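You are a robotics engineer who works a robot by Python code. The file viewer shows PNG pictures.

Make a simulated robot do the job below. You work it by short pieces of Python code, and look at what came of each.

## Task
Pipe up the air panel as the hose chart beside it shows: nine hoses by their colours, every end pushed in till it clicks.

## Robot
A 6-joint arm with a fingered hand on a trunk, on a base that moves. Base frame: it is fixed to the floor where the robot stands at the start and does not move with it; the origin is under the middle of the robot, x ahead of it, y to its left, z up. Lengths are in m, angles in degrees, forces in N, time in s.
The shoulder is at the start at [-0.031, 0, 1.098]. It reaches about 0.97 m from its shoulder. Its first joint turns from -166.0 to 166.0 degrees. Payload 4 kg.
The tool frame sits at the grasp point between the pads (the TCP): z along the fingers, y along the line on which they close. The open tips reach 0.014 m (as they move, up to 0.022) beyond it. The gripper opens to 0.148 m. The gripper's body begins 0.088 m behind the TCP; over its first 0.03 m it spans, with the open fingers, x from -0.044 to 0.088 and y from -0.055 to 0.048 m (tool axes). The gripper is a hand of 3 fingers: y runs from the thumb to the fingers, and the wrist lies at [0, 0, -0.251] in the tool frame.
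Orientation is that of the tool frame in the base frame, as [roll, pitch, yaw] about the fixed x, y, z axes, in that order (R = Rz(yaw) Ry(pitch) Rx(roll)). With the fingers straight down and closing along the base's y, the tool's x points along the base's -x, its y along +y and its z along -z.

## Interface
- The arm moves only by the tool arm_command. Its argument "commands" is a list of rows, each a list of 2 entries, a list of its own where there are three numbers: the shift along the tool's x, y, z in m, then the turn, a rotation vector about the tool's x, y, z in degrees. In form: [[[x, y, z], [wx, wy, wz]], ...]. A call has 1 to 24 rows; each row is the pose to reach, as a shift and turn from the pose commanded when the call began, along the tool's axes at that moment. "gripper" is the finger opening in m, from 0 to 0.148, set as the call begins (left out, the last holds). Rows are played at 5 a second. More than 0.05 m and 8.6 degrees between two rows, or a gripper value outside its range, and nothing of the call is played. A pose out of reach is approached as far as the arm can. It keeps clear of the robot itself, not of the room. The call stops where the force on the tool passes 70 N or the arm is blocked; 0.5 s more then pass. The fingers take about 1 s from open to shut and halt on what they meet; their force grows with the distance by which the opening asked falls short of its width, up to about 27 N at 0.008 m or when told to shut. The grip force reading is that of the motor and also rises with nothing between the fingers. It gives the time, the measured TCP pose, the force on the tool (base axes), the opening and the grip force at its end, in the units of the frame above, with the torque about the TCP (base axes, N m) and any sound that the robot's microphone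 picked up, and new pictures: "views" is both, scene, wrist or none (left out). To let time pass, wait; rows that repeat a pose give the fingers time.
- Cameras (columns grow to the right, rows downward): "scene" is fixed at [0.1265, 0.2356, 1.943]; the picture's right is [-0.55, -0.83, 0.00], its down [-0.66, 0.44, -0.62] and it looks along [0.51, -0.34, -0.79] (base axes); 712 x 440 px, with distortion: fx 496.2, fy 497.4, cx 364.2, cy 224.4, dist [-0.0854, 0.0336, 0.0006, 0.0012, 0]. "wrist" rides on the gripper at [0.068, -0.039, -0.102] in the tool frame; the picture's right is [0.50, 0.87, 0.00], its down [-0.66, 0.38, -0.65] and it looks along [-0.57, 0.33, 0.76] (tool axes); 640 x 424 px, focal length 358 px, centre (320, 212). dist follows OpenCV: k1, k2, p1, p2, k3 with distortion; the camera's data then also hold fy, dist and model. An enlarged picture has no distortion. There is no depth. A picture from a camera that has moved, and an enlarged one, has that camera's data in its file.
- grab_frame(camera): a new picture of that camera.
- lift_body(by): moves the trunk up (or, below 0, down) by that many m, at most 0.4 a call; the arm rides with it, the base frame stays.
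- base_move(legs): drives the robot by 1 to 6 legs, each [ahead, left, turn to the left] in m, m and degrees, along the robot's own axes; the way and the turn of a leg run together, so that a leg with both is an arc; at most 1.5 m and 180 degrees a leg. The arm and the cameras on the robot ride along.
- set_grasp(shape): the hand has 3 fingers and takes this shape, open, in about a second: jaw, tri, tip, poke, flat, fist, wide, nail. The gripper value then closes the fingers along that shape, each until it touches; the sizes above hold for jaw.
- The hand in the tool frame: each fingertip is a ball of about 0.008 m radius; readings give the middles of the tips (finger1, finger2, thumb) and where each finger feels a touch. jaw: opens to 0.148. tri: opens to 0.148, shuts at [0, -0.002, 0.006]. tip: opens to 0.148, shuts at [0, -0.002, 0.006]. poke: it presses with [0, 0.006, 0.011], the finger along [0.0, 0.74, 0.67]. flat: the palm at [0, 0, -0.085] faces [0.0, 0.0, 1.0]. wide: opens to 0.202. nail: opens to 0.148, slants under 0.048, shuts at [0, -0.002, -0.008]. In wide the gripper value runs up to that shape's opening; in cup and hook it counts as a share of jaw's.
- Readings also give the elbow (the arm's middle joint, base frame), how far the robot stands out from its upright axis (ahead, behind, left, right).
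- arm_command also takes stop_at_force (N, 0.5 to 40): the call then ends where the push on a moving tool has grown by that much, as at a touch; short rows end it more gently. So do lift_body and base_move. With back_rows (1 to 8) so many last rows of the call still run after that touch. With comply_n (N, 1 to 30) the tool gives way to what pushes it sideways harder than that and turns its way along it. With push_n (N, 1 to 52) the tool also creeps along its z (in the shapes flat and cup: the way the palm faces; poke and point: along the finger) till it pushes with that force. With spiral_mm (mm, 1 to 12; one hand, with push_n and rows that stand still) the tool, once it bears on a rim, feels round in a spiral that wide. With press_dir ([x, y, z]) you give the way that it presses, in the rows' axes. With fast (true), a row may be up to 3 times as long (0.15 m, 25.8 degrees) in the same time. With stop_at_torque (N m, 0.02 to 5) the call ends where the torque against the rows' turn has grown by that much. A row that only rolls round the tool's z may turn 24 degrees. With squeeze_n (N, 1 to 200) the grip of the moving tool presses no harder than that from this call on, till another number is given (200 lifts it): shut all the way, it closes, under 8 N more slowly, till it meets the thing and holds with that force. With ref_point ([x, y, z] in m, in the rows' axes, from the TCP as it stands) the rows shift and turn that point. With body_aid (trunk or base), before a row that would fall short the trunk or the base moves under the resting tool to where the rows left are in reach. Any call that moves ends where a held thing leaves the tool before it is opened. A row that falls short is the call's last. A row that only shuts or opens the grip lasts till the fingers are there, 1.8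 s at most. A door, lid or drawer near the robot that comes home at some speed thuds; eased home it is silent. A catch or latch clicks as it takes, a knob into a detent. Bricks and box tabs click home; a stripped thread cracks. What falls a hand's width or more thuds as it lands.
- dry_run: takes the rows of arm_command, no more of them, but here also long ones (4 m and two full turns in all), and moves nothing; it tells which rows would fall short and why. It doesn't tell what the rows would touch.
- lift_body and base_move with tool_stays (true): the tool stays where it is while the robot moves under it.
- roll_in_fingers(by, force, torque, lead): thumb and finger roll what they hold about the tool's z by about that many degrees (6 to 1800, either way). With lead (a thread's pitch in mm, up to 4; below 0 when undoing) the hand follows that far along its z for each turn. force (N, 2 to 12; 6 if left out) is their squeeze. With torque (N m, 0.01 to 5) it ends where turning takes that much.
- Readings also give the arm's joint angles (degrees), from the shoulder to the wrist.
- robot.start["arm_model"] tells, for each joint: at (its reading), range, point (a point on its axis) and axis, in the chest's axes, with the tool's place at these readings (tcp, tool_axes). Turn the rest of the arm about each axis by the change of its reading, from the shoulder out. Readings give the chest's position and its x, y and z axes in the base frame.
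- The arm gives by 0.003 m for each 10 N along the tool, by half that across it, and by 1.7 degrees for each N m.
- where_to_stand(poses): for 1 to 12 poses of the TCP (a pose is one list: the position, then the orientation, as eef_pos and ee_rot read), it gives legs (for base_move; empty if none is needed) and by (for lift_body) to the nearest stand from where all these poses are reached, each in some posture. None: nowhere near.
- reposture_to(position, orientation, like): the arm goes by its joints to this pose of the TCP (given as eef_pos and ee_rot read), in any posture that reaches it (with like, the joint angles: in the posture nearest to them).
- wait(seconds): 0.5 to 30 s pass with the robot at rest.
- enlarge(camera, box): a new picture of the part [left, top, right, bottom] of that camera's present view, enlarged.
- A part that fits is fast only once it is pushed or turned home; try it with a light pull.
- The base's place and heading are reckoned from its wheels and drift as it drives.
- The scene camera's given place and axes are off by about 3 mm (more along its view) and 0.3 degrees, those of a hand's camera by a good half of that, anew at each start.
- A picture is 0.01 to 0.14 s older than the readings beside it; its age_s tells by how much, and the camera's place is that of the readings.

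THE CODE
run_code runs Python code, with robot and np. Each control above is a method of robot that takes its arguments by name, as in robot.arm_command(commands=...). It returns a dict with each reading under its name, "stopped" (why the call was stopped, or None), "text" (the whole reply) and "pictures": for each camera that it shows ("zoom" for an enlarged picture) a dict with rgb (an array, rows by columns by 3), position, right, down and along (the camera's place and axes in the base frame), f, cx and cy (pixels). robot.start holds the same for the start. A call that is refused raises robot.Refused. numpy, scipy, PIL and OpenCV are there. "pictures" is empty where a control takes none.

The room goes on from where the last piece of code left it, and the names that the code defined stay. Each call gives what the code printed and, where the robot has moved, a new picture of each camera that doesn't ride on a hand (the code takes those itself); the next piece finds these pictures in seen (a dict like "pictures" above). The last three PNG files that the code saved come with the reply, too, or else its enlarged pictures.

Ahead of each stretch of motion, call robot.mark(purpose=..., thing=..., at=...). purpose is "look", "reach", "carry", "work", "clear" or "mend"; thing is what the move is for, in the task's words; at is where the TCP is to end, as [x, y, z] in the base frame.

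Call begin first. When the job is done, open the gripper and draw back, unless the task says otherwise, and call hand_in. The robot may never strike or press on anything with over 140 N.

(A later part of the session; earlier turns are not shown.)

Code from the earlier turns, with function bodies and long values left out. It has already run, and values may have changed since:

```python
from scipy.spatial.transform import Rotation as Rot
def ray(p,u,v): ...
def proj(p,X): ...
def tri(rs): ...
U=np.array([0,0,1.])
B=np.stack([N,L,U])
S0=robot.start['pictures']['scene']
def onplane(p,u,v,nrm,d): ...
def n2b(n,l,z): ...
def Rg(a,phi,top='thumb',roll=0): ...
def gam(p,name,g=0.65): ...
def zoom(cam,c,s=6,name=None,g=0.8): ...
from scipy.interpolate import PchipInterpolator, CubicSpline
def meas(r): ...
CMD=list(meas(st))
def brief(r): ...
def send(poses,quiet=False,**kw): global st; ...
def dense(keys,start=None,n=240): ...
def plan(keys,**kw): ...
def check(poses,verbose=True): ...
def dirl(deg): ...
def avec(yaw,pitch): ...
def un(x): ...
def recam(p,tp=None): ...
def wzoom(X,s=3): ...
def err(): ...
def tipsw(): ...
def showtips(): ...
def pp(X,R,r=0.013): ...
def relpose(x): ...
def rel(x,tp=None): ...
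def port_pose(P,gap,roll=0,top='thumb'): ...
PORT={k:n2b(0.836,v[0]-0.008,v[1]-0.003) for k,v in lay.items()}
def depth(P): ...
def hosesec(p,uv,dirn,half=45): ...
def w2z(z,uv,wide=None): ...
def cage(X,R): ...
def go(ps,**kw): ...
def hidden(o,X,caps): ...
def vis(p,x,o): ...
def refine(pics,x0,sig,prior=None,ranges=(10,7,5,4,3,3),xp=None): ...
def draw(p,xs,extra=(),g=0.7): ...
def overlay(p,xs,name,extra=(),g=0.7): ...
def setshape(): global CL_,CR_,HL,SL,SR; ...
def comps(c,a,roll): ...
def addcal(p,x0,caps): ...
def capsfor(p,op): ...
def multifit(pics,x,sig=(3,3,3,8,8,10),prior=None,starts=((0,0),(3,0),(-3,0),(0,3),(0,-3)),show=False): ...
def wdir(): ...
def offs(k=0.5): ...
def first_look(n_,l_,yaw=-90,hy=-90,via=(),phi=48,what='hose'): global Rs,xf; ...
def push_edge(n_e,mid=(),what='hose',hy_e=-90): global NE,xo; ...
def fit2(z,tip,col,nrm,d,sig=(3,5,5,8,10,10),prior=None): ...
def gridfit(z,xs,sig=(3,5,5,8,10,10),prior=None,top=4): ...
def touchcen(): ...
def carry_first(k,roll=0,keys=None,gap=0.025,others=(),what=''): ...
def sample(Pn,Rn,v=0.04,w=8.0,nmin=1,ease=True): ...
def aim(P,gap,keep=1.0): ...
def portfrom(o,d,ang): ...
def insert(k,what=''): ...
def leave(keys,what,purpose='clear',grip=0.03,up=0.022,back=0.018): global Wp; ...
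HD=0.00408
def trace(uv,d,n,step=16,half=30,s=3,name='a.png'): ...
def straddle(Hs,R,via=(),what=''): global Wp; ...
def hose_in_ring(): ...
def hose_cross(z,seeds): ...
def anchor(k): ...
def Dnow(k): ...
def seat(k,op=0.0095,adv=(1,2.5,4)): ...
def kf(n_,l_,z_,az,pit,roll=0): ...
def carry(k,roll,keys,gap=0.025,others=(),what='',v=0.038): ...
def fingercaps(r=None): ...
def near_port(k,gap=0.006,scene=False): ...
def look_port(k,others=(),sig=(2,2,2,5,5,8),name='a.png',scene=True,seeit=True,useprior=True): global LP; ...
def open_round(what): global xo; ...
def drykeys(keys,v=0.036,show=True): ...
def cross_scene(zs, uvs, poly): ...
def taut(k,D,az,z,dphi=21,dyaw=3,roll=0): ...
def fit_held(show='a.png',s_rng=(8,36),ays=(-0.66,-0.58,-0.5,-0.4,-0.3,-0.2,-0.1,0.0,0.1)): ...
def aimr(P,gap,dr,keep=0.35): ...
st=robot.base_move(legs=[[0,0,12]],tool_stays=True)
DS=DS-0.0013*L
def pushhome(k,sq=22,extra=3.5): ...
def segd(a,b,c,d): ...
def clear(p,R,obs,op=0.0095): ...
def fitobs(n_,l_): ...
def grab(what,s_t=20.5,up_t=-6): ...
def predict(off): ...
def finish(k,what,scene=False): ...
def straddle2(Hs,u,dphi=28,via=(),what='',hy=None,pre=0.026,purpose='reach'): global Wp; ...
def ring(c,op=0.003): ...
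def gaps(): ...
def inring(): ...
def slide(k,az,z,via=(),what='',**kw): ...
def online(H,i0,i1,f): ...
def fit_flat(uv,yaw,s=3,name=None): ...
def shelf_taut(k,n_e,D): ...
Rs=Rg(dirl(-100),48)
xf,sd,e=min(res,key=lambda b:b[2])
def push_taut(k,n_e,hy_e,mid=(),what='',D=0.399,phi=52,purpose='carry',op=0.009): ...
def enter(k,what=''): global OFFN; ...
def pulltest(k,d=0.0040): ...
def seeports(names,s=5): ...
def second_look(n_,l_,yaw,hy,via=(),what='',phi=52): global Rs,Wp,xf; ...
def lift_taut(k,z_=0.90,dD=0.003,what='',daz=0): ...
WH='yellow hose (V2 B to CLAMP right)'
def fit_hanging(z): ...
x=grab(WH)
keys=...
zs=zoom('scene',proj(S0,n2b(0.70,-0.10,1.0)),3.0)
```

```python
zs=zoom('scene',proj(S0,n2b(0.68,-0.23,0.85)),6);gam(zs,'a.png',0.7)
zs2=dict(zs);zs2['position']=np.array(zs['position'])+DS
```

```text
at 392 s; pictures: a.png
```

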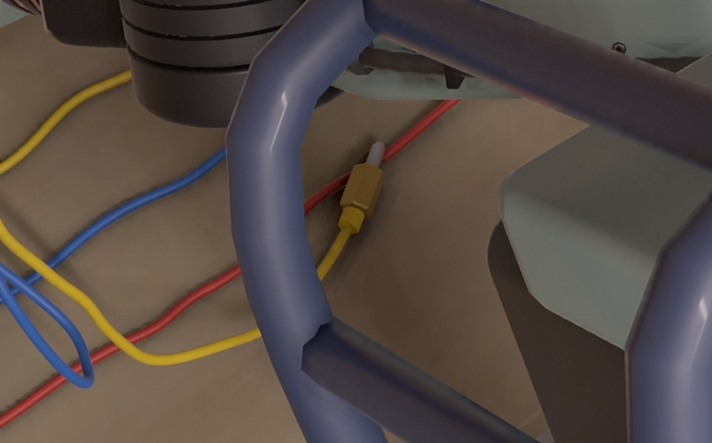

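```python
pts_=[B@onplane(zs2,*uv,U,zz) for uv,zz in [((379,144),0.8475),((371,166),0.847),((347,230),0.8455),((322,275),0.843),((250,337),0.85)]]
print(np.round(np.array(pts_)*1000,1));d_=pts_[1]-pts_[2];yw=np.degrees(np.arctan2(d_[1],d_[0]));print(yw)
r=leave([(n2b(0.765,-0.155,1.10),Rg(dirl(-14),32,'thumb',6)),(n2b(0.70,-0.215,1.0),Rg(dirl(-42),46))],WH,up=0.02,back=0.02)
second_look(pts_[1][0]*1000,pts_[1][1]*1000,yw,yw-8,what=WH+': its other end')
zs=zoom('scene',proj(S0,n2b(0.70,-0.10,1.0)),3.0);gam(zs,'b.png',0.7)
```

```text
[[ 708.5 -269.8  847.5]
 [ 702.2 -259.7  847. ]
 [ 684.6 -230.5  845.5]
 [ 675.4 -208.5  843. ]
 [ 668.7 -162.9  850. ]]
-58.71989173991636
rows 10 qend [-39. -18. 116. -55.  76. -78.] margin [123.  61.  31.  96.  39.  74.] min|J6| 33 max step [3. 3. 2. 3. 8. 4.] err 0.0 body max n 0.762 min z 1.03
t 395.6 tcp nlz [ 0.6984 -0.2151  0.9998] F nlz [-0.8  0.3 -0.2] M [0.01, 0.0, -0.01] w 0.0309 gf 0.0 q [-39. -18. 116. -55.  75. -79.]
    fingertips: [[0.0202, 0.0132, 0.0058], [-0.0197, 0.0108, 0.0063], [0.0003, -0.0231, 0.0055]]
    joints allow a turn about the tool's z of: [250.0, -90.0]
meas-cmd mm [-1.6 -0.1 -0.2] deg [-0.08  0.21  0.16]
rows 6 qend [-35.  -5. 118. -46.  75. -53.] margin [125.  66.  29. 109.  38.  93.] min|J6| 75 max step [1. 3. 1. 2. 1. 6.] err 0.0 body max n 0.699 min z 0.928
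t 397.2 tcp nlz [ 0.6767 -0.2123  0.8883] F nlz [-0.  -0.3 -0.5] M [-0.01, 0.0, 0.01] w 0.0121 gf 0.1 q [-35.  -5. 118. -46.  75. -53.]
    fingertips: [[0.0114, 0.0072, 0.0057], [-0.0135, 0.0072, 0.0067], [0.0002, -0.0136, 0.0052]]
    joints allow a turn about the tool's z of: [220.0, -110.0]
meas-cmd mm [ 1.5 -0.5 -0.3] deg [-0.13  0.05 -0.02]
6.0 [ 700.5 -255.5  845.8  -59.4    1.    19.5] 0.039
at 397 s; pictures: scene, w.png, a.png, b.png
```

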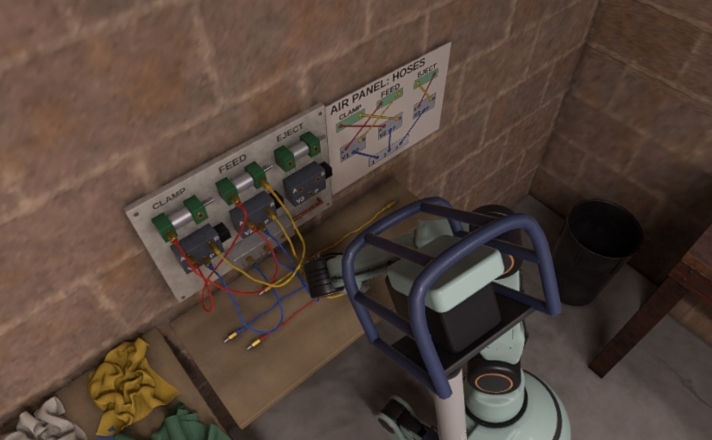

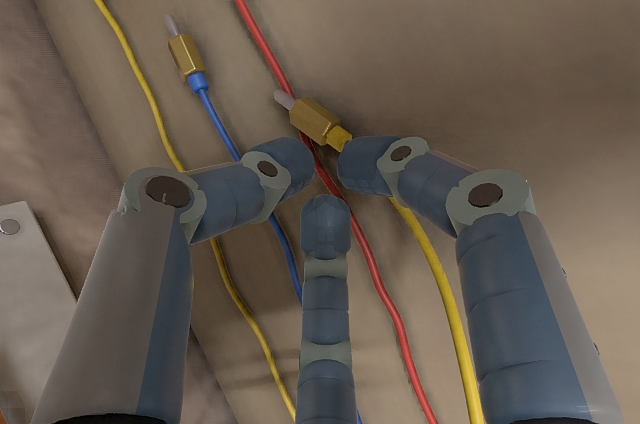

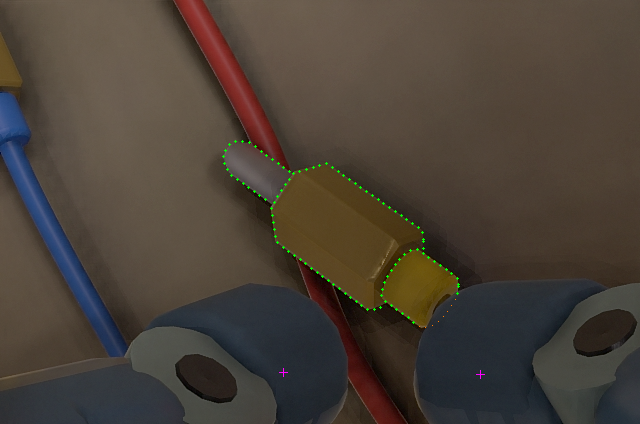

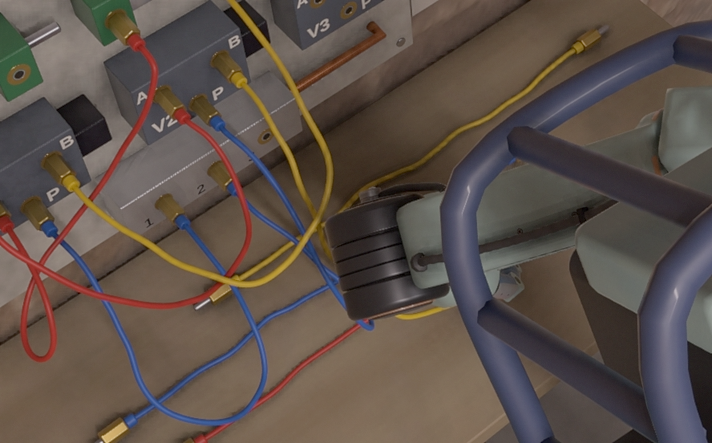

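```python
def push_along(keys,first,what='',phi=52,op=0.009,v=0.014,purpose='reach',zh=0.8506):
    off=offs(0.4)+0.0003*U
    def P_(X,R): p,R=pp(X,R,0.0131);return (p-off,R)
    if first:
        c,a,_=un(xf);hy=np.degrees(np.arctan2(*(B@Rs[:,2])[1::-1]));R1=Rg(dirl(hy),phi)
        X0=c-0.043*a;X0[2]=zh;X1=c-0.026*a;X1[2]=zh
        ps=plan([P_(X0+0.008*U-0.004*a,R1),P_(X0,R1)],v=0.02,ease=False)+[P_(X1,R1)];start=ps[-1]
    else: ps=[];start=None
    ps+=sample(*dense([P_(n2b(n_,l_,z_),Rg(dirl(h),phi)) for n_,l_,z_,h in keys],start=start),v=v);check(ps)
    robot.mark(purpose=purpose,thing=what,at=ps[-1][0].tolist())
    r=go(ps,gripper=op,squeeze_n=10,views='wrist')
    if r is None: return
    gam(r['pictures']['wrist'],'w.png',0.7);showtips();print(err());t,R=meas(st)
    z=wzoom(t+0.015*R[:,2],2.4);gam(z,'a.png',0.65);return z
z=push_along([(0.6925,-0.246,0.852,-84),(0.694,-0.262,0.852,-100),(0.689,-0.288,0.852,-114)],True,what=WH+': draw its other end out till the hose lifts it',zh=0.8515,v=0.009)
```

```text
rows 12 qend [-14.   7. 104. -30.  86. -36.] margin [129.  79.  26. 116.  29. 119.] min|J6| 69 max step [3. 2. 4. 3. 3. 3.] err 0.0 body max n 0.806 min z 0.9
t 400.0 tcp nlz [ 0.6901 -0.2887  0.8599] F nlz [0.3 1.1 2.6] M [0.06, -0.05, 0.06] w 0.0085 gf 0.1 q [-14.   7. 103. -30.  86. -36.]
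    fingertips: [[0.0112, 0.0057, 0.0063], [-0.0103, 0.0045, 0.0056], [-0.0005, -0.0119, 0.0061]]
    touch: [[0.0039, 0.0061, 0.0088], [-0.0039, 0.0055, 0.0098], -]
    joints allow a turn about the tool's z of: [200.0, -130.0]
tips nlz mm [[680.1, -283.5, 851.4], [699.5, -292.8, 852.7], [685.1, -300.8, 862.4]]
meas-cmd mm [ 2.3  0.5 -0.7] deg [-0.09  0.04 -0.34]
at 400 s; pictures: scene, w.png, a.png
```

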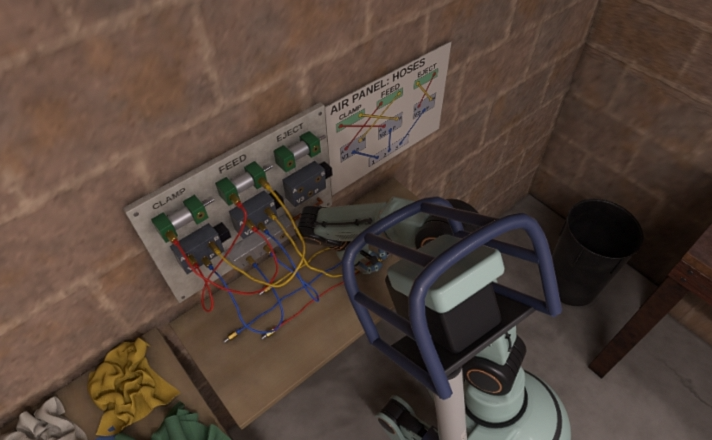

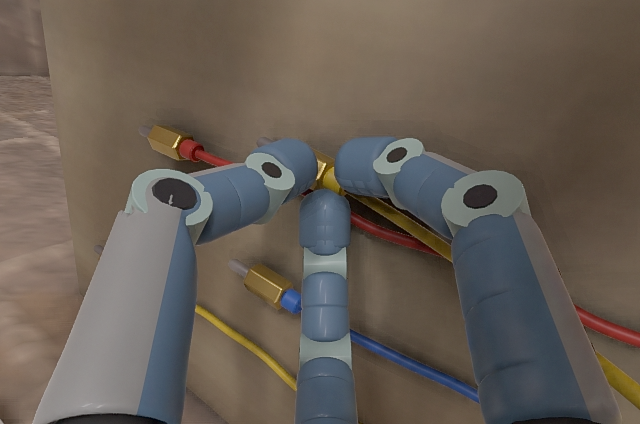

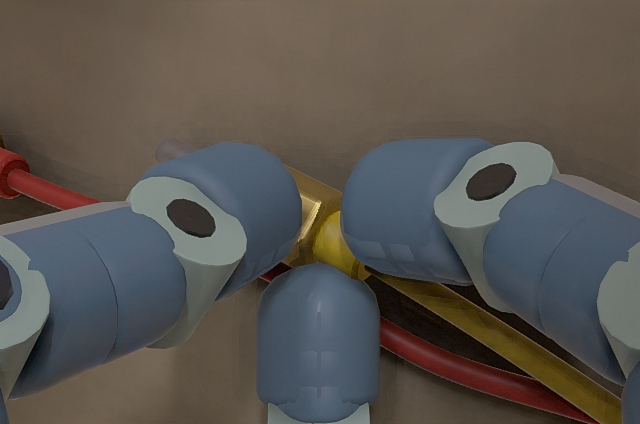

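```python
le_=shelf_taut('2B',0.662,0.396);print(le_)
z=push_along([(0.678,-0.32,0.8515,-113),(0.662,le_,0.8506,-111)],False,what=WH+': draw its other end out till the hose lifts it',v=0.014)
print(Dnow('2B'))
```

```text
-0.36022131230923227
rows 8 qend [ -6.  -0. 114. -34.  78. -43.] margin [150.  84.  33. 130.  30. 129.] min|J6| 78 max step [1. 1. 2. 1. 1. 1.] err 0.0 body max n 0.803 min z 0.899
t 402.1 tcp nlz [ 0.6618 -0.3612  0.8583] F nlz [1.7 2.3 4.8] M [0.05, -0.05, 0.0] w 0.0089 gf 0.1 q [ -6.   0. 113. -34.  78. -43.]
    fingertips: [[0.0112, 0.0057, 0.0063], [-0.0106, 0.0063, 0.0053], [0.0004, -0.0124, 0.0057]]
    touch: [[0.005, 0.0071, 0.0079], [-0.0056, 0.0064, 0.0083], -]
    joints allow a turn about the tool's z of: [210.0, -120.0]
tips nlz mm [[651.6, -356.6, 849.8], [672.3, -363.5, 850.3], [656.6, -373.4, 861.5]]
meas-cmd mm [ 1.2  0.6 -1. ] deg [-0.26 -0.11 -0.14]
0.3969011020283981
at 402 s; pictures: scene, w.png, a.png
```

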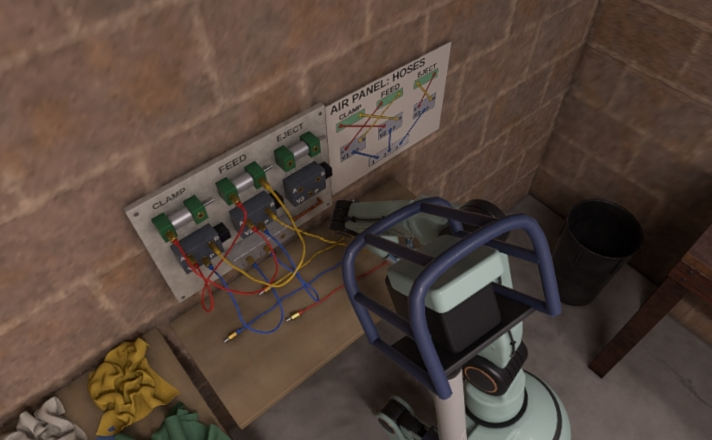

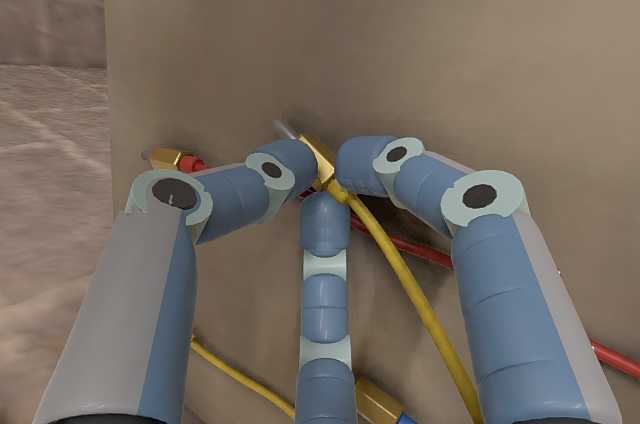

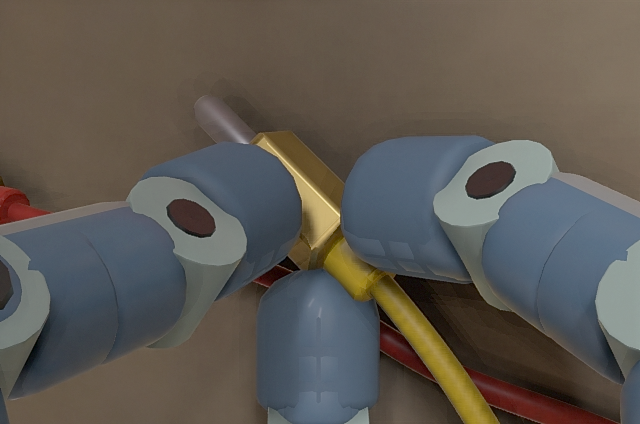

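```python
off=offs(0.4)+0.0003*U
def P_(n_,l_,z_,h,phi=52):
    p,R=pp(n2b(n_,l_,z_),Rg(dirl(h),phi),0.0131);return (p-off,R)
robot.mark(purpose='reach',thing=WH+': draw its other end out till the hose lifts it',at=P_(0.645,shelf_taut('2B',0.645,0.397),0.85,-112)[0].tolist())
r=send([P_(0.665,-0.352,0.852,-111),P_(0.666,-0.344,0.853,-111)],quiet=True)
r=send([P_(0.660,-0.340,0.853,-112),P_(0.654,-0.337,0.8525,-113),P_(0.651,-0.337,0.851,-113),P_(0.651,-0.337,0.8502,-113)],gripper=0.0105,views='wrist');showtips()
gam(r['pictures']['wrist'],'w.png',0.7);t,R=meas(st);z=wzoom(t+0.015*R[:,2],2.4);gam(z,'a.png',0.65)
```

```text
t 404.2 tcp nlz [ 0.6524 -0.3378  0.8595] F nlz [ 2.7 -0.9  7.4] M [-0.04, -0.14, 0.02] w 0.0097 gf 0.1 q [ -9.   0. 113. -32.  80. -39.]
    fingertips: [[0.0125, 0.0071, 0.0058], [-0.0123, 0.005, 0.0059], [-0.0003, -0.0138, 0.0056]]
    touch: [-, [-0.008, -0.0007, 0.0093], [-0.0013, -0.0079, 0.0113]]
    joints allow a turn about the tool's z of: [210.0, -130.0]
tips nlz mm [[641.7, -331.1, 850.5], [663.9, -342.3, 851.8], [647.1, -351.1, 863.6]]
at 404 s; pictures: scene, w.png, a.png
```

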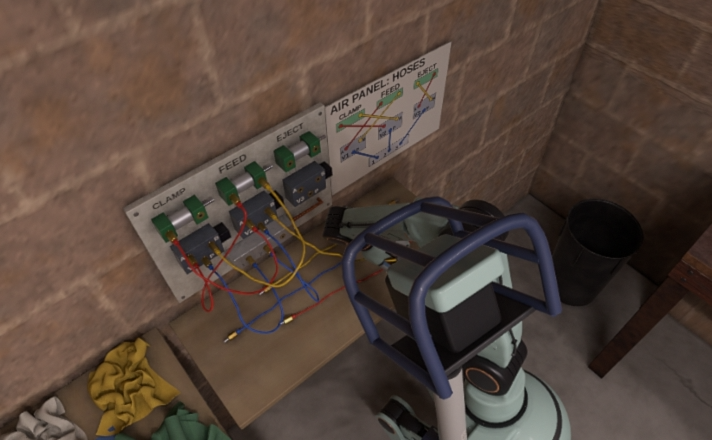

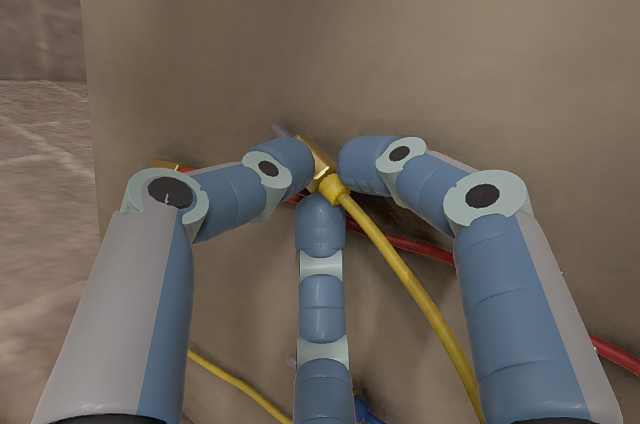

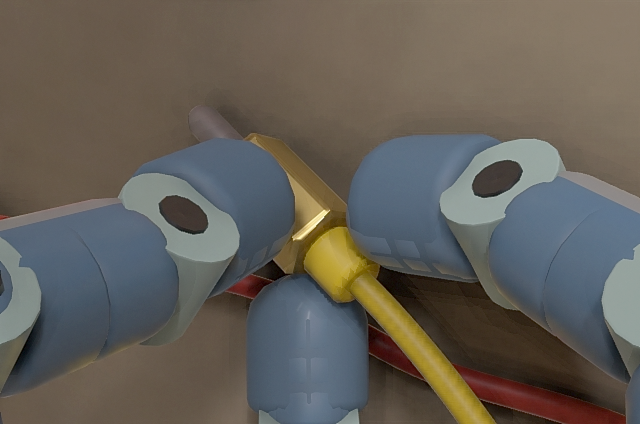

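```python
def fit_ring(name='a.png'):
    t,R=meas(st);z=wzoom(t+0.012*R[:,2],2.6);xs=[];hb=B@R[:,2];hy=np.degrees(np.arctan2(hb[1],hb[0]))
    m=t+R@np.array([0,0.003,0.006])
    for yaw in hy+np.arange(-20,21,10.):
        for pit in (0,-10,-20):
            a=avec(yaw,pit);s_=np.cross(U,a);s_/=np.linalg.norm(s_)
            for s in np.arange(16,33,2.):
                for dd in (-0.003,0,0.003):
                    c=m+s/1000*a+dd*s_;c[2]=max(0.8465+0.0*pit,0.843+0.0146*np.sin(np.radians(-pit)));xs.append(np.r_[B@c*1000,yaw,pit,15])
    x=gridfit(z,xs,(5,5,1.2,12,10,10));relpose(x);print(rel(x));overlay(z,[x],name,tipsw(),0.65);return x
x=fit_ring()
```

```text
grid 1.46 [ 646.2 -362.8  847.4 -106.8  -12.    20.7] [0.3 0.7 1.  0.5 0.8 4.4] 0.115
tips (s,side,up) mm [[29.0, -13.5, -2.9], [25.1, 11.0, -0.8], [14.6, -2.5, 13.5]]
front [ -4.  -12.5  25.3] tip [ -5.5 -21.8  36.4] axis [-0.102 -0.636  0.765] off 40.1
at 404 s; pictures: a.png
```

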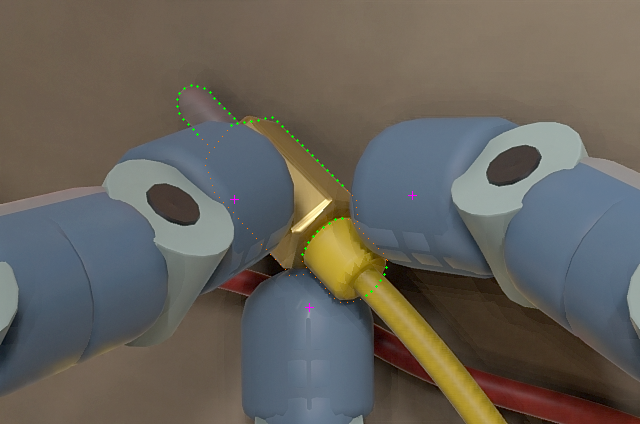

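```python
r=send([(CMD[0]+0.0008*U,CMD[1])]*2,gripper=0.0,squeeze_n=10);print(Dnow('2B'))
t,R=meas(st);u=B@(t+0.006*R[:,2]-anchor('2B'));az=np.degrees(np.arctan2(u[1],u[0]));print(az)
ks=[taut('2B',Dnow('2B')+0.006,az+1,0.865,dphi=17,dyaw=6),taut('2B',0.394,az+3,0.88,dphi=19,dyaw=5),taut('2B',0.401,az+5,0.90)]
robot.mark(purpose='carry',thing=WH,at=ks[-1][0].tolist())
ps=plan(ks,v=0.016);check(ps);r=go(ps,views='wrist');print('D',Dnow('2B'));gam(r['pictures']['wrist'],'w.png',0.7)
x=fit_held('b.png',(18,36),(-0.66,-0.58,-0.5,-0.4,-0.3,-0.2))
```

```text
t 405.0 tcp nlz [ 0.6532 -0.3382  0.8584] F nlz [1.5 0.2 2.1] M [-0.04, 0.0, 0.01] w 0.0068 gf 9.7 q [ -9.   0. 114. -32.  80. -39.]
    fingertips: [[0.008, 0.0048, 0.0051], [-0.012, 0.0037, 0.006], [0.0006, -0.0112, 0.0055]]
    touch: [[0.0028, 0.0035, 0.0056], [-0.0071, 0.0034, 0.0081], [0.0004, -0.0061, 0.0093]]
    joints allow a turn about the tool's z of: [210.0, -130.0]
0.38401765982365754
-120.54241512265925
rows 7 qend [ -2.  -3. 111. -36.  83. -48.] margin [155.  81.  33. 128.  32. 124.] min|J6| 80 max step [1. 1. 1. 1. 1. 2.] err 0.0 body max n 0.773 min z 0.903
t 406.9 tcp nlz [ 0.6556 -0.3969  0.9042] F nlz [1.  1.  0.5] M [0.03, -0.03, -0.01] w 0.0053 gf 10.0 q [ -2.  -3. 111. -36.  83. -48.]
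    fingertips: [[0.0092, 0.0036, 0.0051], [-0.01, 0.002, 0.005], [-0.0005, -0.0038, 0.0028]]
    touch: [[0.0049, 0.003, 0.0098], [-0.005, 0.0041, 0.0088], [0.0003, -0.002, 0.0089]]
    joints allow a turn about the tool's z of: [220.0, -120.0]
D 0.40212780482420735
centre [-0.0012  0.0053  0.005 ]
grid 1.05 [ 646.7 -421.2  888.4 -112.2  -14.6   36.2] [0.3 0.8 1.1 0.7 1.  2.5] 0.053
front [-1.2 -9.1 28.9] tip [ -1.3 -17.3  40.9] axis [-0.008 -0.563  0.826] off 34.3
at 407 s; pictures: scene, w.png, b.png
```

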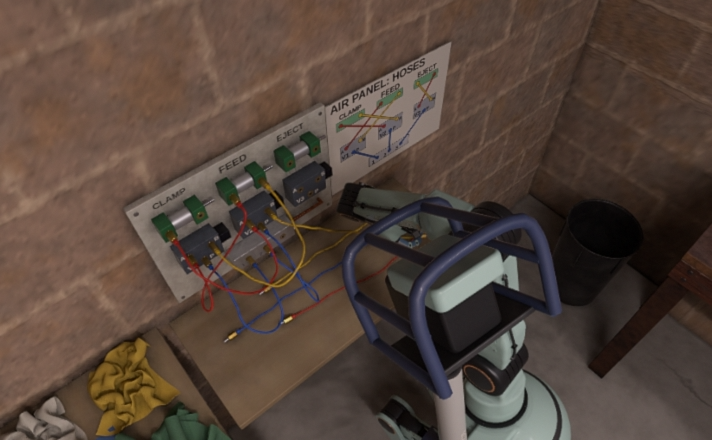

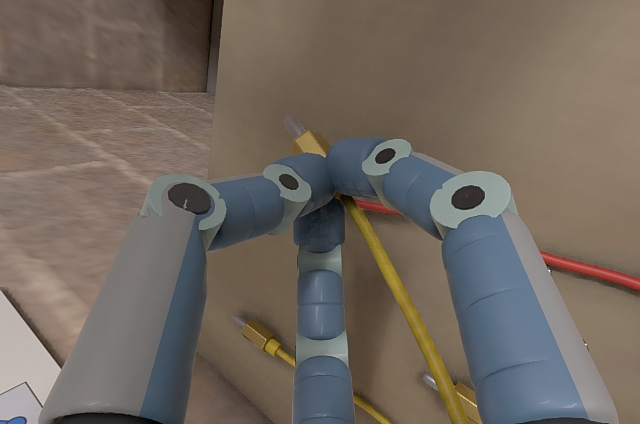

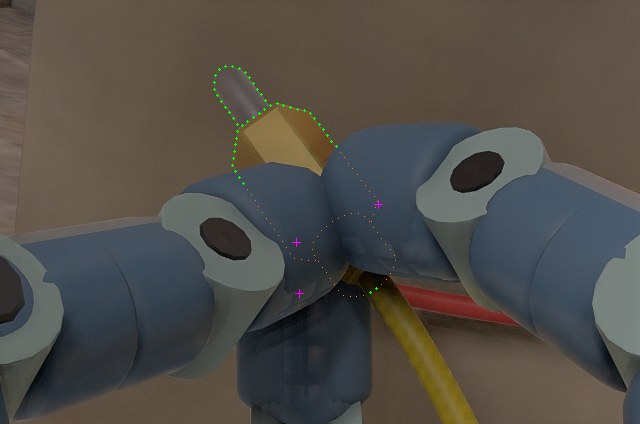

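```python
st=robot.wait(seconds=0.5);brief(st)
x=fit_held('b.png',(20,34),(-0.66,-0.58,-0.5,-0.4,-0.3))
opts=[[kf(0.68,-0.31,1.04,-72,-8,3),kf(0.70,-0.19,1.19,-14,4,-6),kf(0.72,-0.06,1.245,10,4,-18),kf(0.755,0.04,1.215,6,0,-25)],
[kf(0.69,-0.31,1.04,-66,-4,3),kf(0.71,-0.19,1.19,-6,10,-4),kf(0.73,-0.06,1.24,16,8,-12),kf(0.76,0.04,1.215,8,2,-18)]]
for keys,ro in zip(opts,(-27,-20)): drykeys(keys+[port_pose(PORT['CR'],0.025,ro),port_pose(PORT['CR'],-0.02,ro)])
```

```text
t 407.4 tcp nlz [ 0.6558 -0.3967  0.9045] F nlz [-0.5  1.1  0.2] M [0.0, -0.03, 0.05] w 0.0053 gf 9.8 q [ -2.  -3. 110. -36.  83. -48.]
    mean force: [0.25, 1.45, 0.65]
    fingertips: [[0.0092, 0.0036, 0.0051], [-0.01, 0.002, 0.005], [-0.0005, -0.0038, 0.0028]]
    touch: [[0.0047, 0.0024, 0.0101], [-0.0045, 0.0036, 0.0087], [0.0009, -0.0022, 0.0085]]
centre [-0.0011  0.005   0.005 ]
grid 1.31 [ 646.8 -420.8  889.  -112.2  -14.6   35.4] [0.3 0.7 1.  0.7 0.9 2.7] 0.053
front [-1.  -9.2 28.6] tip [ -1.2 -17.4  40.6] axis [-0.009 -0.563  0.826] off 34.3
24 [ -60.   17.   53.  -71.   87. -138.] minJ1 -66 maxJ6 91 would fall short: row 16, 17, 18, 19, 20 (row 16: the arm would meet the robot's body; short by 0.025 m and 5.0 degrees; another posture of the arm re
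25 [ -59.   14.   55.  -67.   84. -133.] minJ1 -65 maxJ6 88 every row is in reach
at 407 s; pictures: scene, b.png
```

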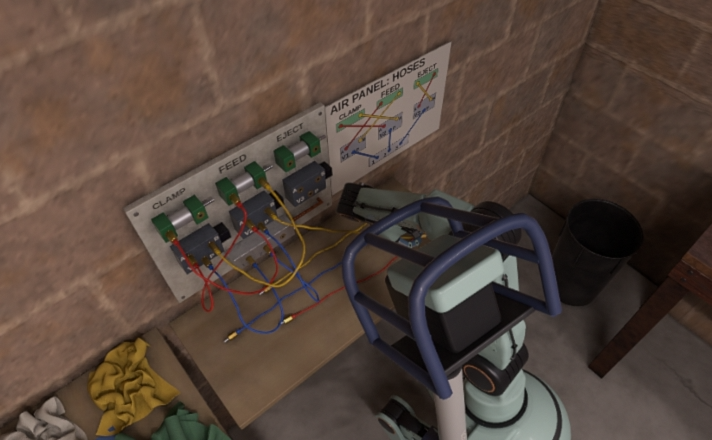

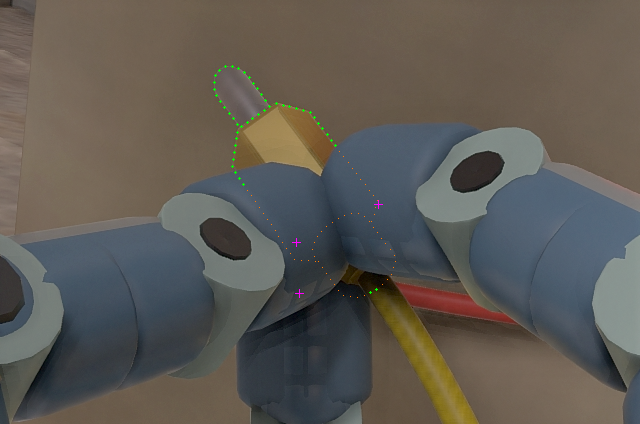

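```python
carry('CR',-20,opts[1],others=[],what=WH,v=0.04)
zs=zoom('scene',proj(S0,n2b(0.73,0.0,1.12)),3.2);gam(zs,'b.png',0.7)
```

```text
rows 23 qend [ -64.   10.   63.  -70.   87. -128.] margin [100.  50.  32.  90.  27.  41.] min|J6| 63 max step [ 5. 10. 10.  4.  7.  8.] err 0.0 body max n 0.766 min z 0.95
t 411.9 tcp nlz [ 0.7448 -0.0111  1.2328] F nlz [ 0.2  1.3 -0.1] M [0.0, -0.06, -0.08] w 0.0047 gf 10.2 q [ -62.  -13.   86.  -67.   69. -130.]
    fingertips: [[0.0071, 0.0035, 0.0048], [-0.0056, 0.002, 0.0035], [-0.0005, -0.0038, 0.0028]]
    joints allow a turn about the tool's z of: [300.0, -40.0]
    stopped in row 21: the held thing left the tool; the commanded pose is now the measured one
meas-cmd mm [0. 0. 0.] deg [0. 0. 0.]
at 412 s; pictures: scene, w.png, b.png
```

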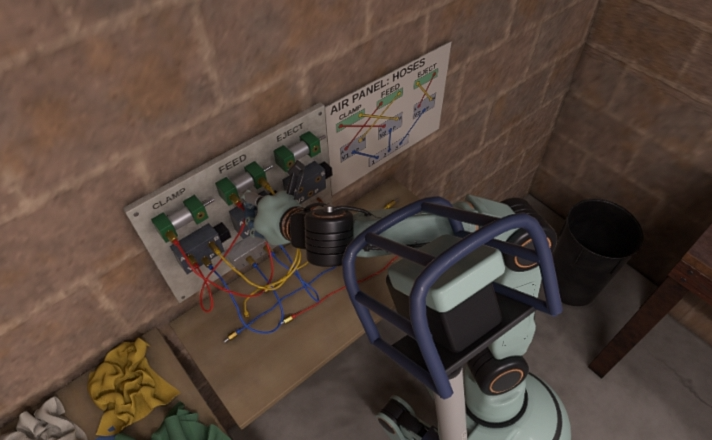

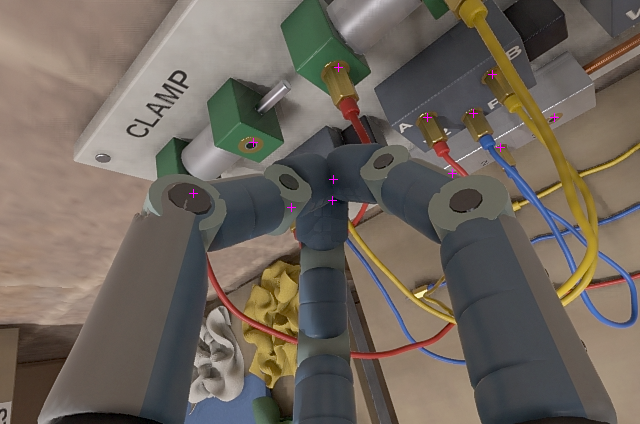

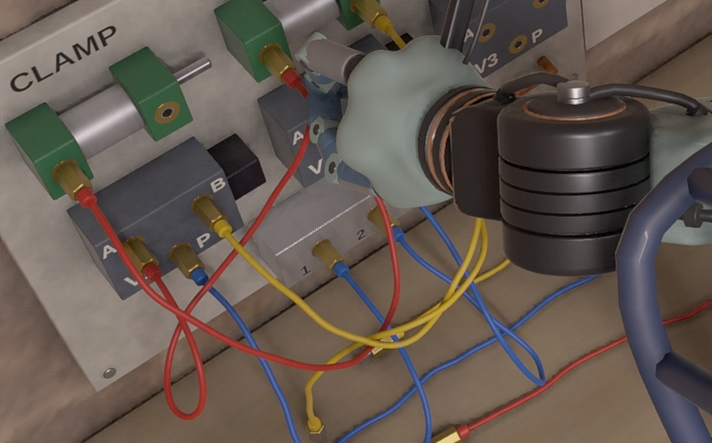

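```python
zs=zoom('scene',(252,300),6);gam(zs,'b.png',0.7);zs2=dict(zs);zs2['position']=np.array(zs['position'])+DS
zw=recam(zoom('wrist',(500,270),2.3));gam(zw,'a.png',0.7)
```

```text
at 413 s; pictures: b.png, a.png
```

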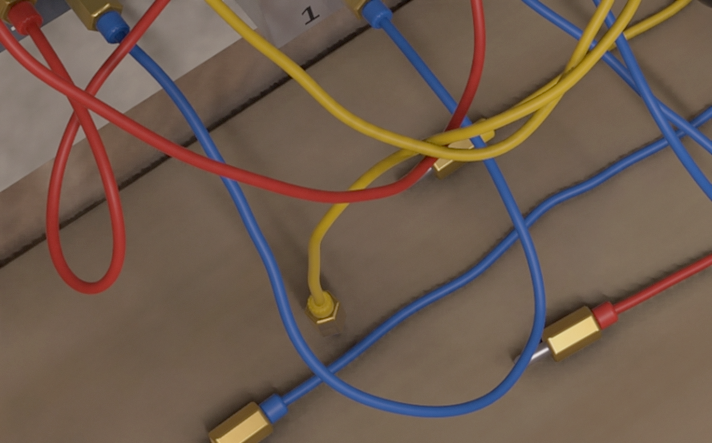

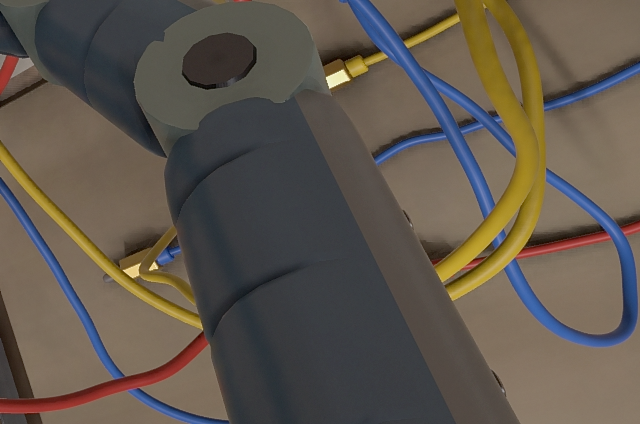

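```python
Wp=recam(robot.grab_frame(camera='wrist')['pictures']['wrist'])
zw=recam(zoom('wrist',(545,140),3));gam(zw,'a.png',0.7)
zs=zoom('scene',(285,232),6);gam(zs,'b.png',0.7)
```

```text
at 413 s; pictures: a.png, b.png
```

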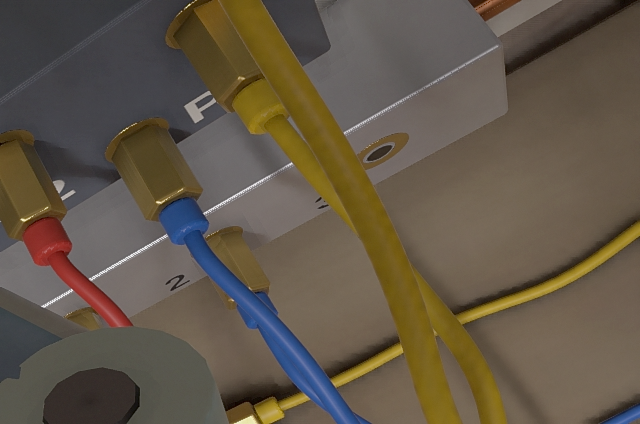

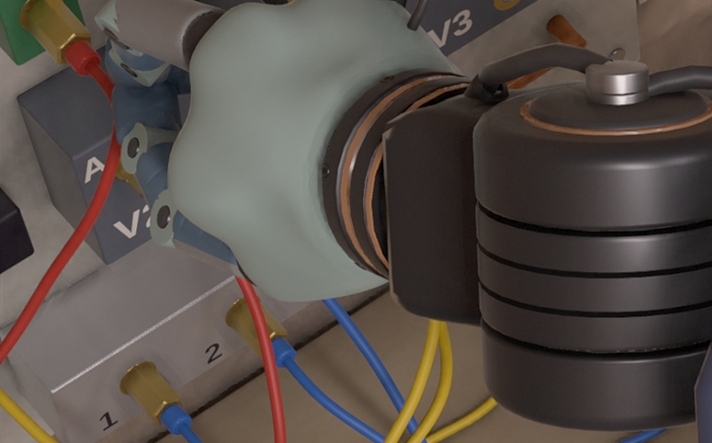

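```python
def sec(z,uv,d,half=30):
    o,r0,ang,u2,_=hosesec(z,uv,d,half);X=o+r0*HD/ang;print(np.round(u2),np.round(B@X*1000,1));return X
print('d');Xd=[sec(zw,uv,d,h) for uv,d,h in [((296,147),(0.7,1),16),((470,355),(0.5,1),24),((488,400),(0.2,1),24)]]
print('b');Xb=[sec(zw,uv,d,h) for uv,d,h in [((385,245),(0.45,1),30),((425,365),(0.25,1),30),((438,405),(0.25,1),30)]]
print('blue');Xl=[sec(zw,uv,d,h) for uv,d,h in [((215,272),(0.75,1),22)]]
zw2=recam(zoom('wrist',(570,255),3));gam(zw2,'a.png',0.7)
```

```text
d
[225. 189.] [ 703.1  -68.6 1292.3]
[468. 356.] [ 743.1  -86.  1078.6]
[488. 400.] [ 733.9  -84.7 1078.1]
b
[383. 246.] [ 743.4  -79.6 1160.2]
[425. 365.] [ 729.9  -76.6 1142.6]
[438. 405.] [ 724.9  -75.3 1137.3]
blue
[217. 271.] [ 791.1  -54.7 1059.9]
at 413 s; pictures: a.png
```

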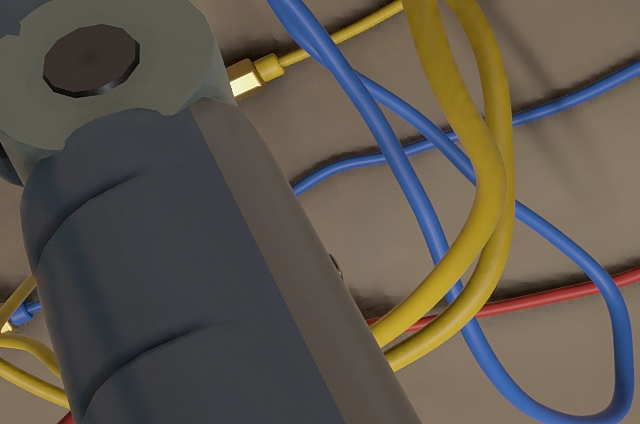

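```python
print('d');Xd+=[sec(zw2,uv,d,h) for uv,d,h in [((492,65),(0.3,1),20),((484,282),(-0.6,1),19),((445,327),(-1,0.8),19),((405,352),(-1,0.6),17)]]
print('b');Xb+=[sec(zw2,uv,d,h) for uv,d,h in [((440,68),(0.45,1),30),((450,272),(-0.8,1),22),((410,310),(-1,0.8),21)]]
print('blue');Xl+=[sec(zw2,uv,d,h) for uv,d,h in [((385,135),(0.5,1),18),((425,222),(0.45,1),18),((485,360),(0.5,1),18)]]
```

```text
d
[490.  65.] [ 732.4  -84.3 1077.3]
[483. 282.] [ 696.   -64.1 1080.9]
[444. 326.] [ 690.9  -54.5 1076. ]
[406. 353.] [ 688.8  -44.8 1059.3]
b
[440.  68.] [ 724.   -75.2 1136.5]
[448. 271.] [ 699.   -60.6 1095. ]
[410. 310.] [ 695.6  -50.7 1074.9]
blue
[384. 135.] [ 735.8  -61.4 1029.7]
[428. 221.] [ 715.3  -59.6 1019.7]
[487. 359.] [682.7 -54.3 997.3]
at 413 s; pictures: none, as the robot has not moved
```

```python
def Rh(h,ph,ro=120):
    R=Rg(dirl(h),ph);return Rot.from_rotvec(np.radians(ro)*R[:,2]).as_matrix()@R
Hc=n2b(0.756,-0.085,1.080);Rc=Rh(50,25);f2d=Rc@np.array([-0.866,0.5,0]);print('f2 dir',np.round(B@f2d,2),'cam',np.round(B@Rc@np.array([0.068,-0.039,-0.102]),3))
pc=Hc+0.016*Rc[:,2]-0.006*f2d
prec=(pc-0.055*Rc[:,2],Rc)
kin=[(n2b(0.72,-0.11,1.225),Rh(14,26,25)),(n2b(0.705,-0.165,1.16),Rh(36,25,85)),prec]
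kout=[(n2b(0.735,-0.15,1.05),Rh(54,48)),(n2b(0.70,-0.24,0.97),Rh(58,72)),(n2b(0.678,-0.305,0.895),Rh(60,84))]
drykeys(kin+[(pc,Rc)]);check(plan(kin+[(pc,Rc)]))
drykeys(kin+[(pc,Rc)]+kout);Q=check(plan(kin+[(pc,Rc)]+kout));print(np.round(Q[::3]))
```

```text
f2 dir [0.27 0.32 0.91] cam [-0.081 -0.096 -0.028]
19 [  -3.  -22.  118.   74.   39. -152.] minJ1 -62 maxJ6 69 every row is in reach
rows 19 qend [  -3.  -22.  118.   74.   39. -152.] margin [102.  45.  27.  90.  46.  10.] min|J6| 36 max step [11.  5.  5. 23.  7. 15.] err 0.0 body max n 0.751 min z 1.027
29 [  14.  -13.  115.   10.   63. -133.] minJ1 -62 maxJ6 69 every row is in reach
rows 28 qend [  14.  -13.  115.   10.   63. -133.] margin [102.  45.  27.  91.  46.  10.] min|J6| 36 max step [11.  5.  5. 23.  7. 15.] err 0.0 body max n 0.751 min z 0.978
[[ -62.  -13.   86.  -67.   69. -130.]
 [ -57.  -25.   97.  -64.   60. -115.]
 [ -43.  -34.  103.  -47.   47. -107.]
 [ -14.  -38.  108.    7.   36. -134.]
 [  12.  -39.  116.   59.   48. -162.]
 [  13.  -33.  119.   69.   53. -154.]
 [  -2.  -22.  118.   73.   39. -151.]
 [   6.  -21.  107.   40.   61. -129.]
 [  10.  -17.  107.   21.   68. -129.]
 [  13.  -14.  114.   11.   64. -132.]]
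at 413 s; pictures: scene
```

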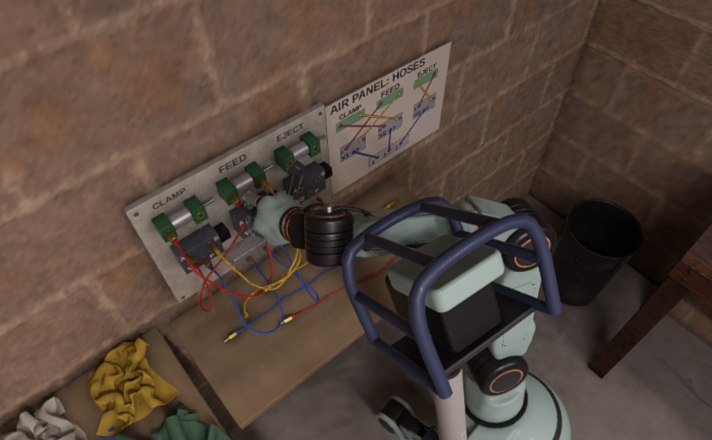

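```python
WM=WH+': draw the dropped end back out of the loops'
ps=plan(kin,v=0.036);check(ps)
robot.mark(purpose='mend',thing=WM,at=pc.tolist())
r=go(ps,gripper=0.04,squeeze_n=1.5,views='wrist');print(err());Wp=recam(r['pictures']['wrist']);overlay(Wp,[],'w.png',[Hc]+Xd[1:],0.7)
zs=zoom('scene',proj(S0,n2b(0.73,-0.04,1.06)),3.6);gam(zs,'b.png',0.7)
```

```text
rows 18 qend [   7.  -28.  120.   72.   49. -150.] margin [102.  45.  27.  92.  46.   9.] min|J6| 36 max step [11.  5.  5. 23.  5. 15.] err 0.0 body max n 0.719 min z 1.051
t 416.9 tcp nlz [ 0.731  -0.1169  1.09  ] F nlz [-0.5  0.7 -0.3] M [-0.01, 0.01, 0.02] w 0.0392 gf 0.1 q [   7.  -28.  121.   73.   49. -150.]
    fingertips: [[0.0239, 0.0137, 0.0052], [-0.0242, 0.0137, 0.0056], [0.0004, -0.0282, 0.0051]]
    joints allow a turn about the tool's z of: [320.0, -20.0]
meas-cmd mm [-0.6 -2.9 -1. ] deg [ 0.49 -0.13 -0.11]
at 417 s; pictures: scene, w.png, b.png
```

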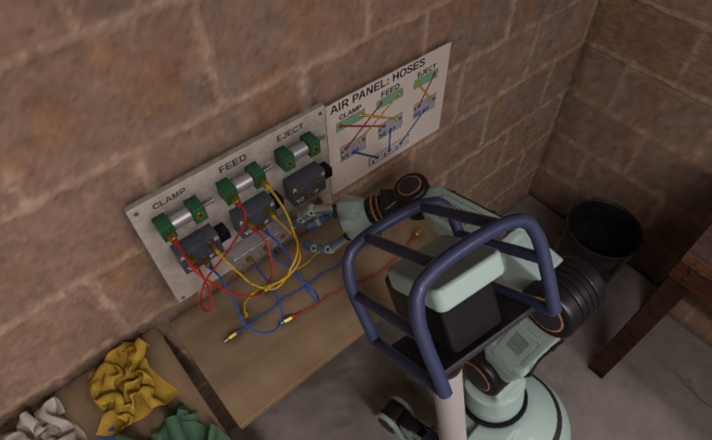

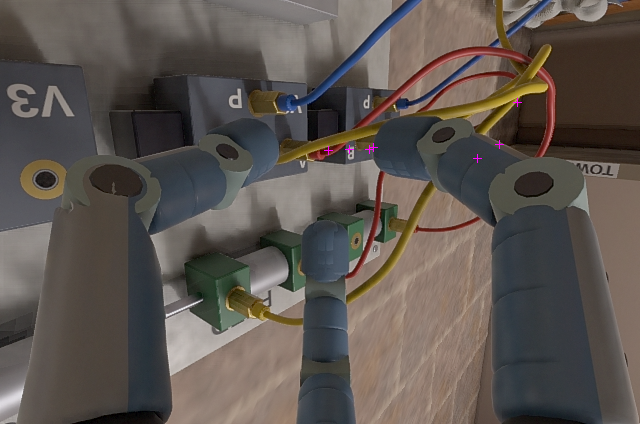

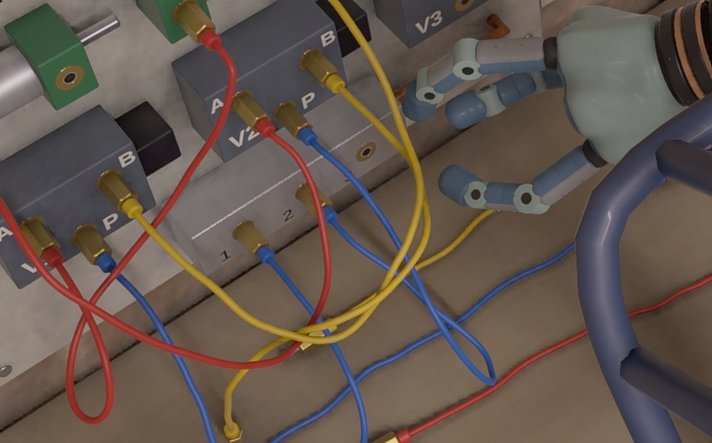

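```python
zw=recam(zoom('wrist',(335,140),4));gam(zw,'a.png',0.7)
zs=zoom('scene',proj(S0,n2b(0.76,-0.08,1.07)),6);gam(zs,'b.png',0.7);zs2=dict(zs);zs2['position']=np.array(zs['position'])+DS
```

```text
at 417 s; pictures: a.png, b.png
```

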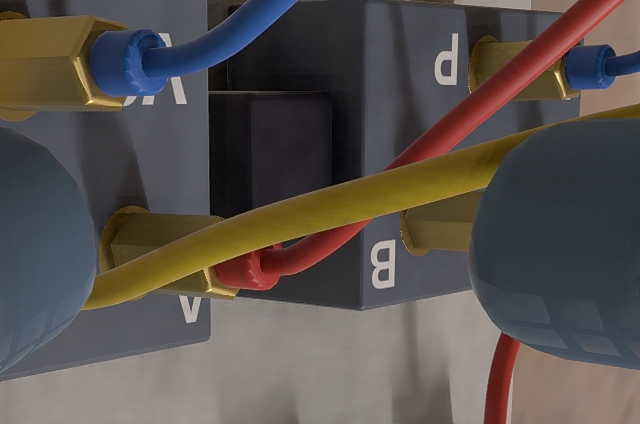

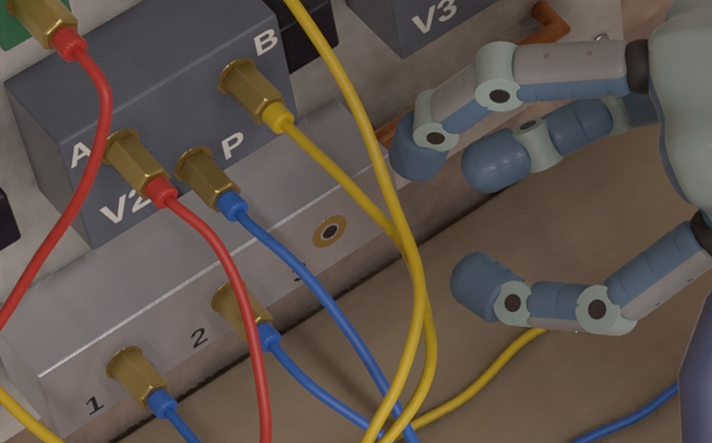

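```python
poly=np.array([(300,138),(330,165),(360,195),(390,228),(412,270),(428,320),(430,360)],float)
tt_=np.r_[0,np.cumsum(np.linalg.norm(np.diff(poly,axis=0),axis=1))];C=PchipInterpolator(tt_,poly)(np.linspace(0,tt_[-1],300))
Xs=[]
for uv in [(150,273),(250,230),(340,203),(440,177)]:
    best=min((tri([ray(zw,*uv),ray(zs2,*c)]) for c in C),key=lambda b:b[1][0]);Xs.append(best[0]);print(np.round(B@best[0]*1000,1),round(best[1][0]*1000,2),end=' | ');sec(zw,uv,(1,-0.35),30)
```

```text
[ 776.5  -87.2 1083.9] 0.0 | [150. 273.] [ 770.9  -92.9 1082.8]
[ 758.   -89.7 1077.3] 0.03 | [251. 232.] [ 754.3  -94.  1076.9]
[ 745.8  -89.3 1073.8] 0.02 | [341. 205.] [ 742.9  -92.9 1073.6]
[ 734.7  -86.9 1070.7] 0.01 | [449. 180.] [ 714.8 -116.  1068.8]
at 417 s; pictures: none, as the robot has not moved
```

```python
Hc=n2b(0.757,-0.091,1.077);pc=Hc+0.017*Rc[:,2]-0.005*f2d-offs(0.4)
blue=[(n2b(0.807,-0.055,1.056),n2b(0.79,-0.055,1.056),0.005),(n2b(0.79,-0.055,1.056),n2b(0.736,-0.061,1.030),0.002),(n2b(0.837,-0.08,1.088),n2b(0.807,-0.08,1.088),0.0075),(n2b(0.776,-0.089,1.0835),n2b(0.735,-0.087,1.0707),0.002),(n2b(0.77,-0.082,1.175),n2b(0.724,-0.075,1.137),0.002)]
print([float(v) for v in clear(pc,Rc,blue,0.04)],[float(v) for v in clear(pc,Rc,blue,0.0)])
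ps=plan([(pc-0.03*Rc[:,2],Rc),(pc,Rc)],v=0.018);check(ps)
r=go(ps,quiet=True);print(err())
r=send([tuple(CMD)]*2,gripper=0.0,squeeze_n=6,views='wrist');gam(r['pictures']['wrist'],'w.png',0.7)
zs=zoom('scene',proj(S0,n2b(0.76,-0.08,1.07)),5);gam(zs,'b.png',0.7)
```

```text
[22.7, 3.5, 15.8, 10.4, 10.7] [15.5, 10.1, 22.4, -2.7, 22.6]
rows 5 qend [  -2.  -22.  119.   75.   40. -153.] margin [157.  56.  26.  89.  66.  19.] min|J6| 40 max step [3. 2. 1. 1. 3. 1.] err 0.0 body max n 0.753 min z 1.025
meas-cmd mm [-1.  -2.   0.3] deg [ 0.3  -0.11 -0.24]
t 420.4 tcp nlz [ 0.7649 -0.0815  1.066 ] F nlz [-0.1  0.7  0.3] M [-0.02, 0.02, 0.01] w 0.0 gf 5.7 q [  -2.  -22.  119.   76.   40. -154.]
    mean force: [-0.77, -0.01, -0.12]
    fingertips: [[0.0115, 0.0068, 0.0089], [-0.0067, 0.003, 0.0079], [0.0, -0.0033, 0.0082]]
    joints allow a turn about the tool's z of: [320.0, -20.0]
at 421 s; pictures: scene, w.png, b.png
```

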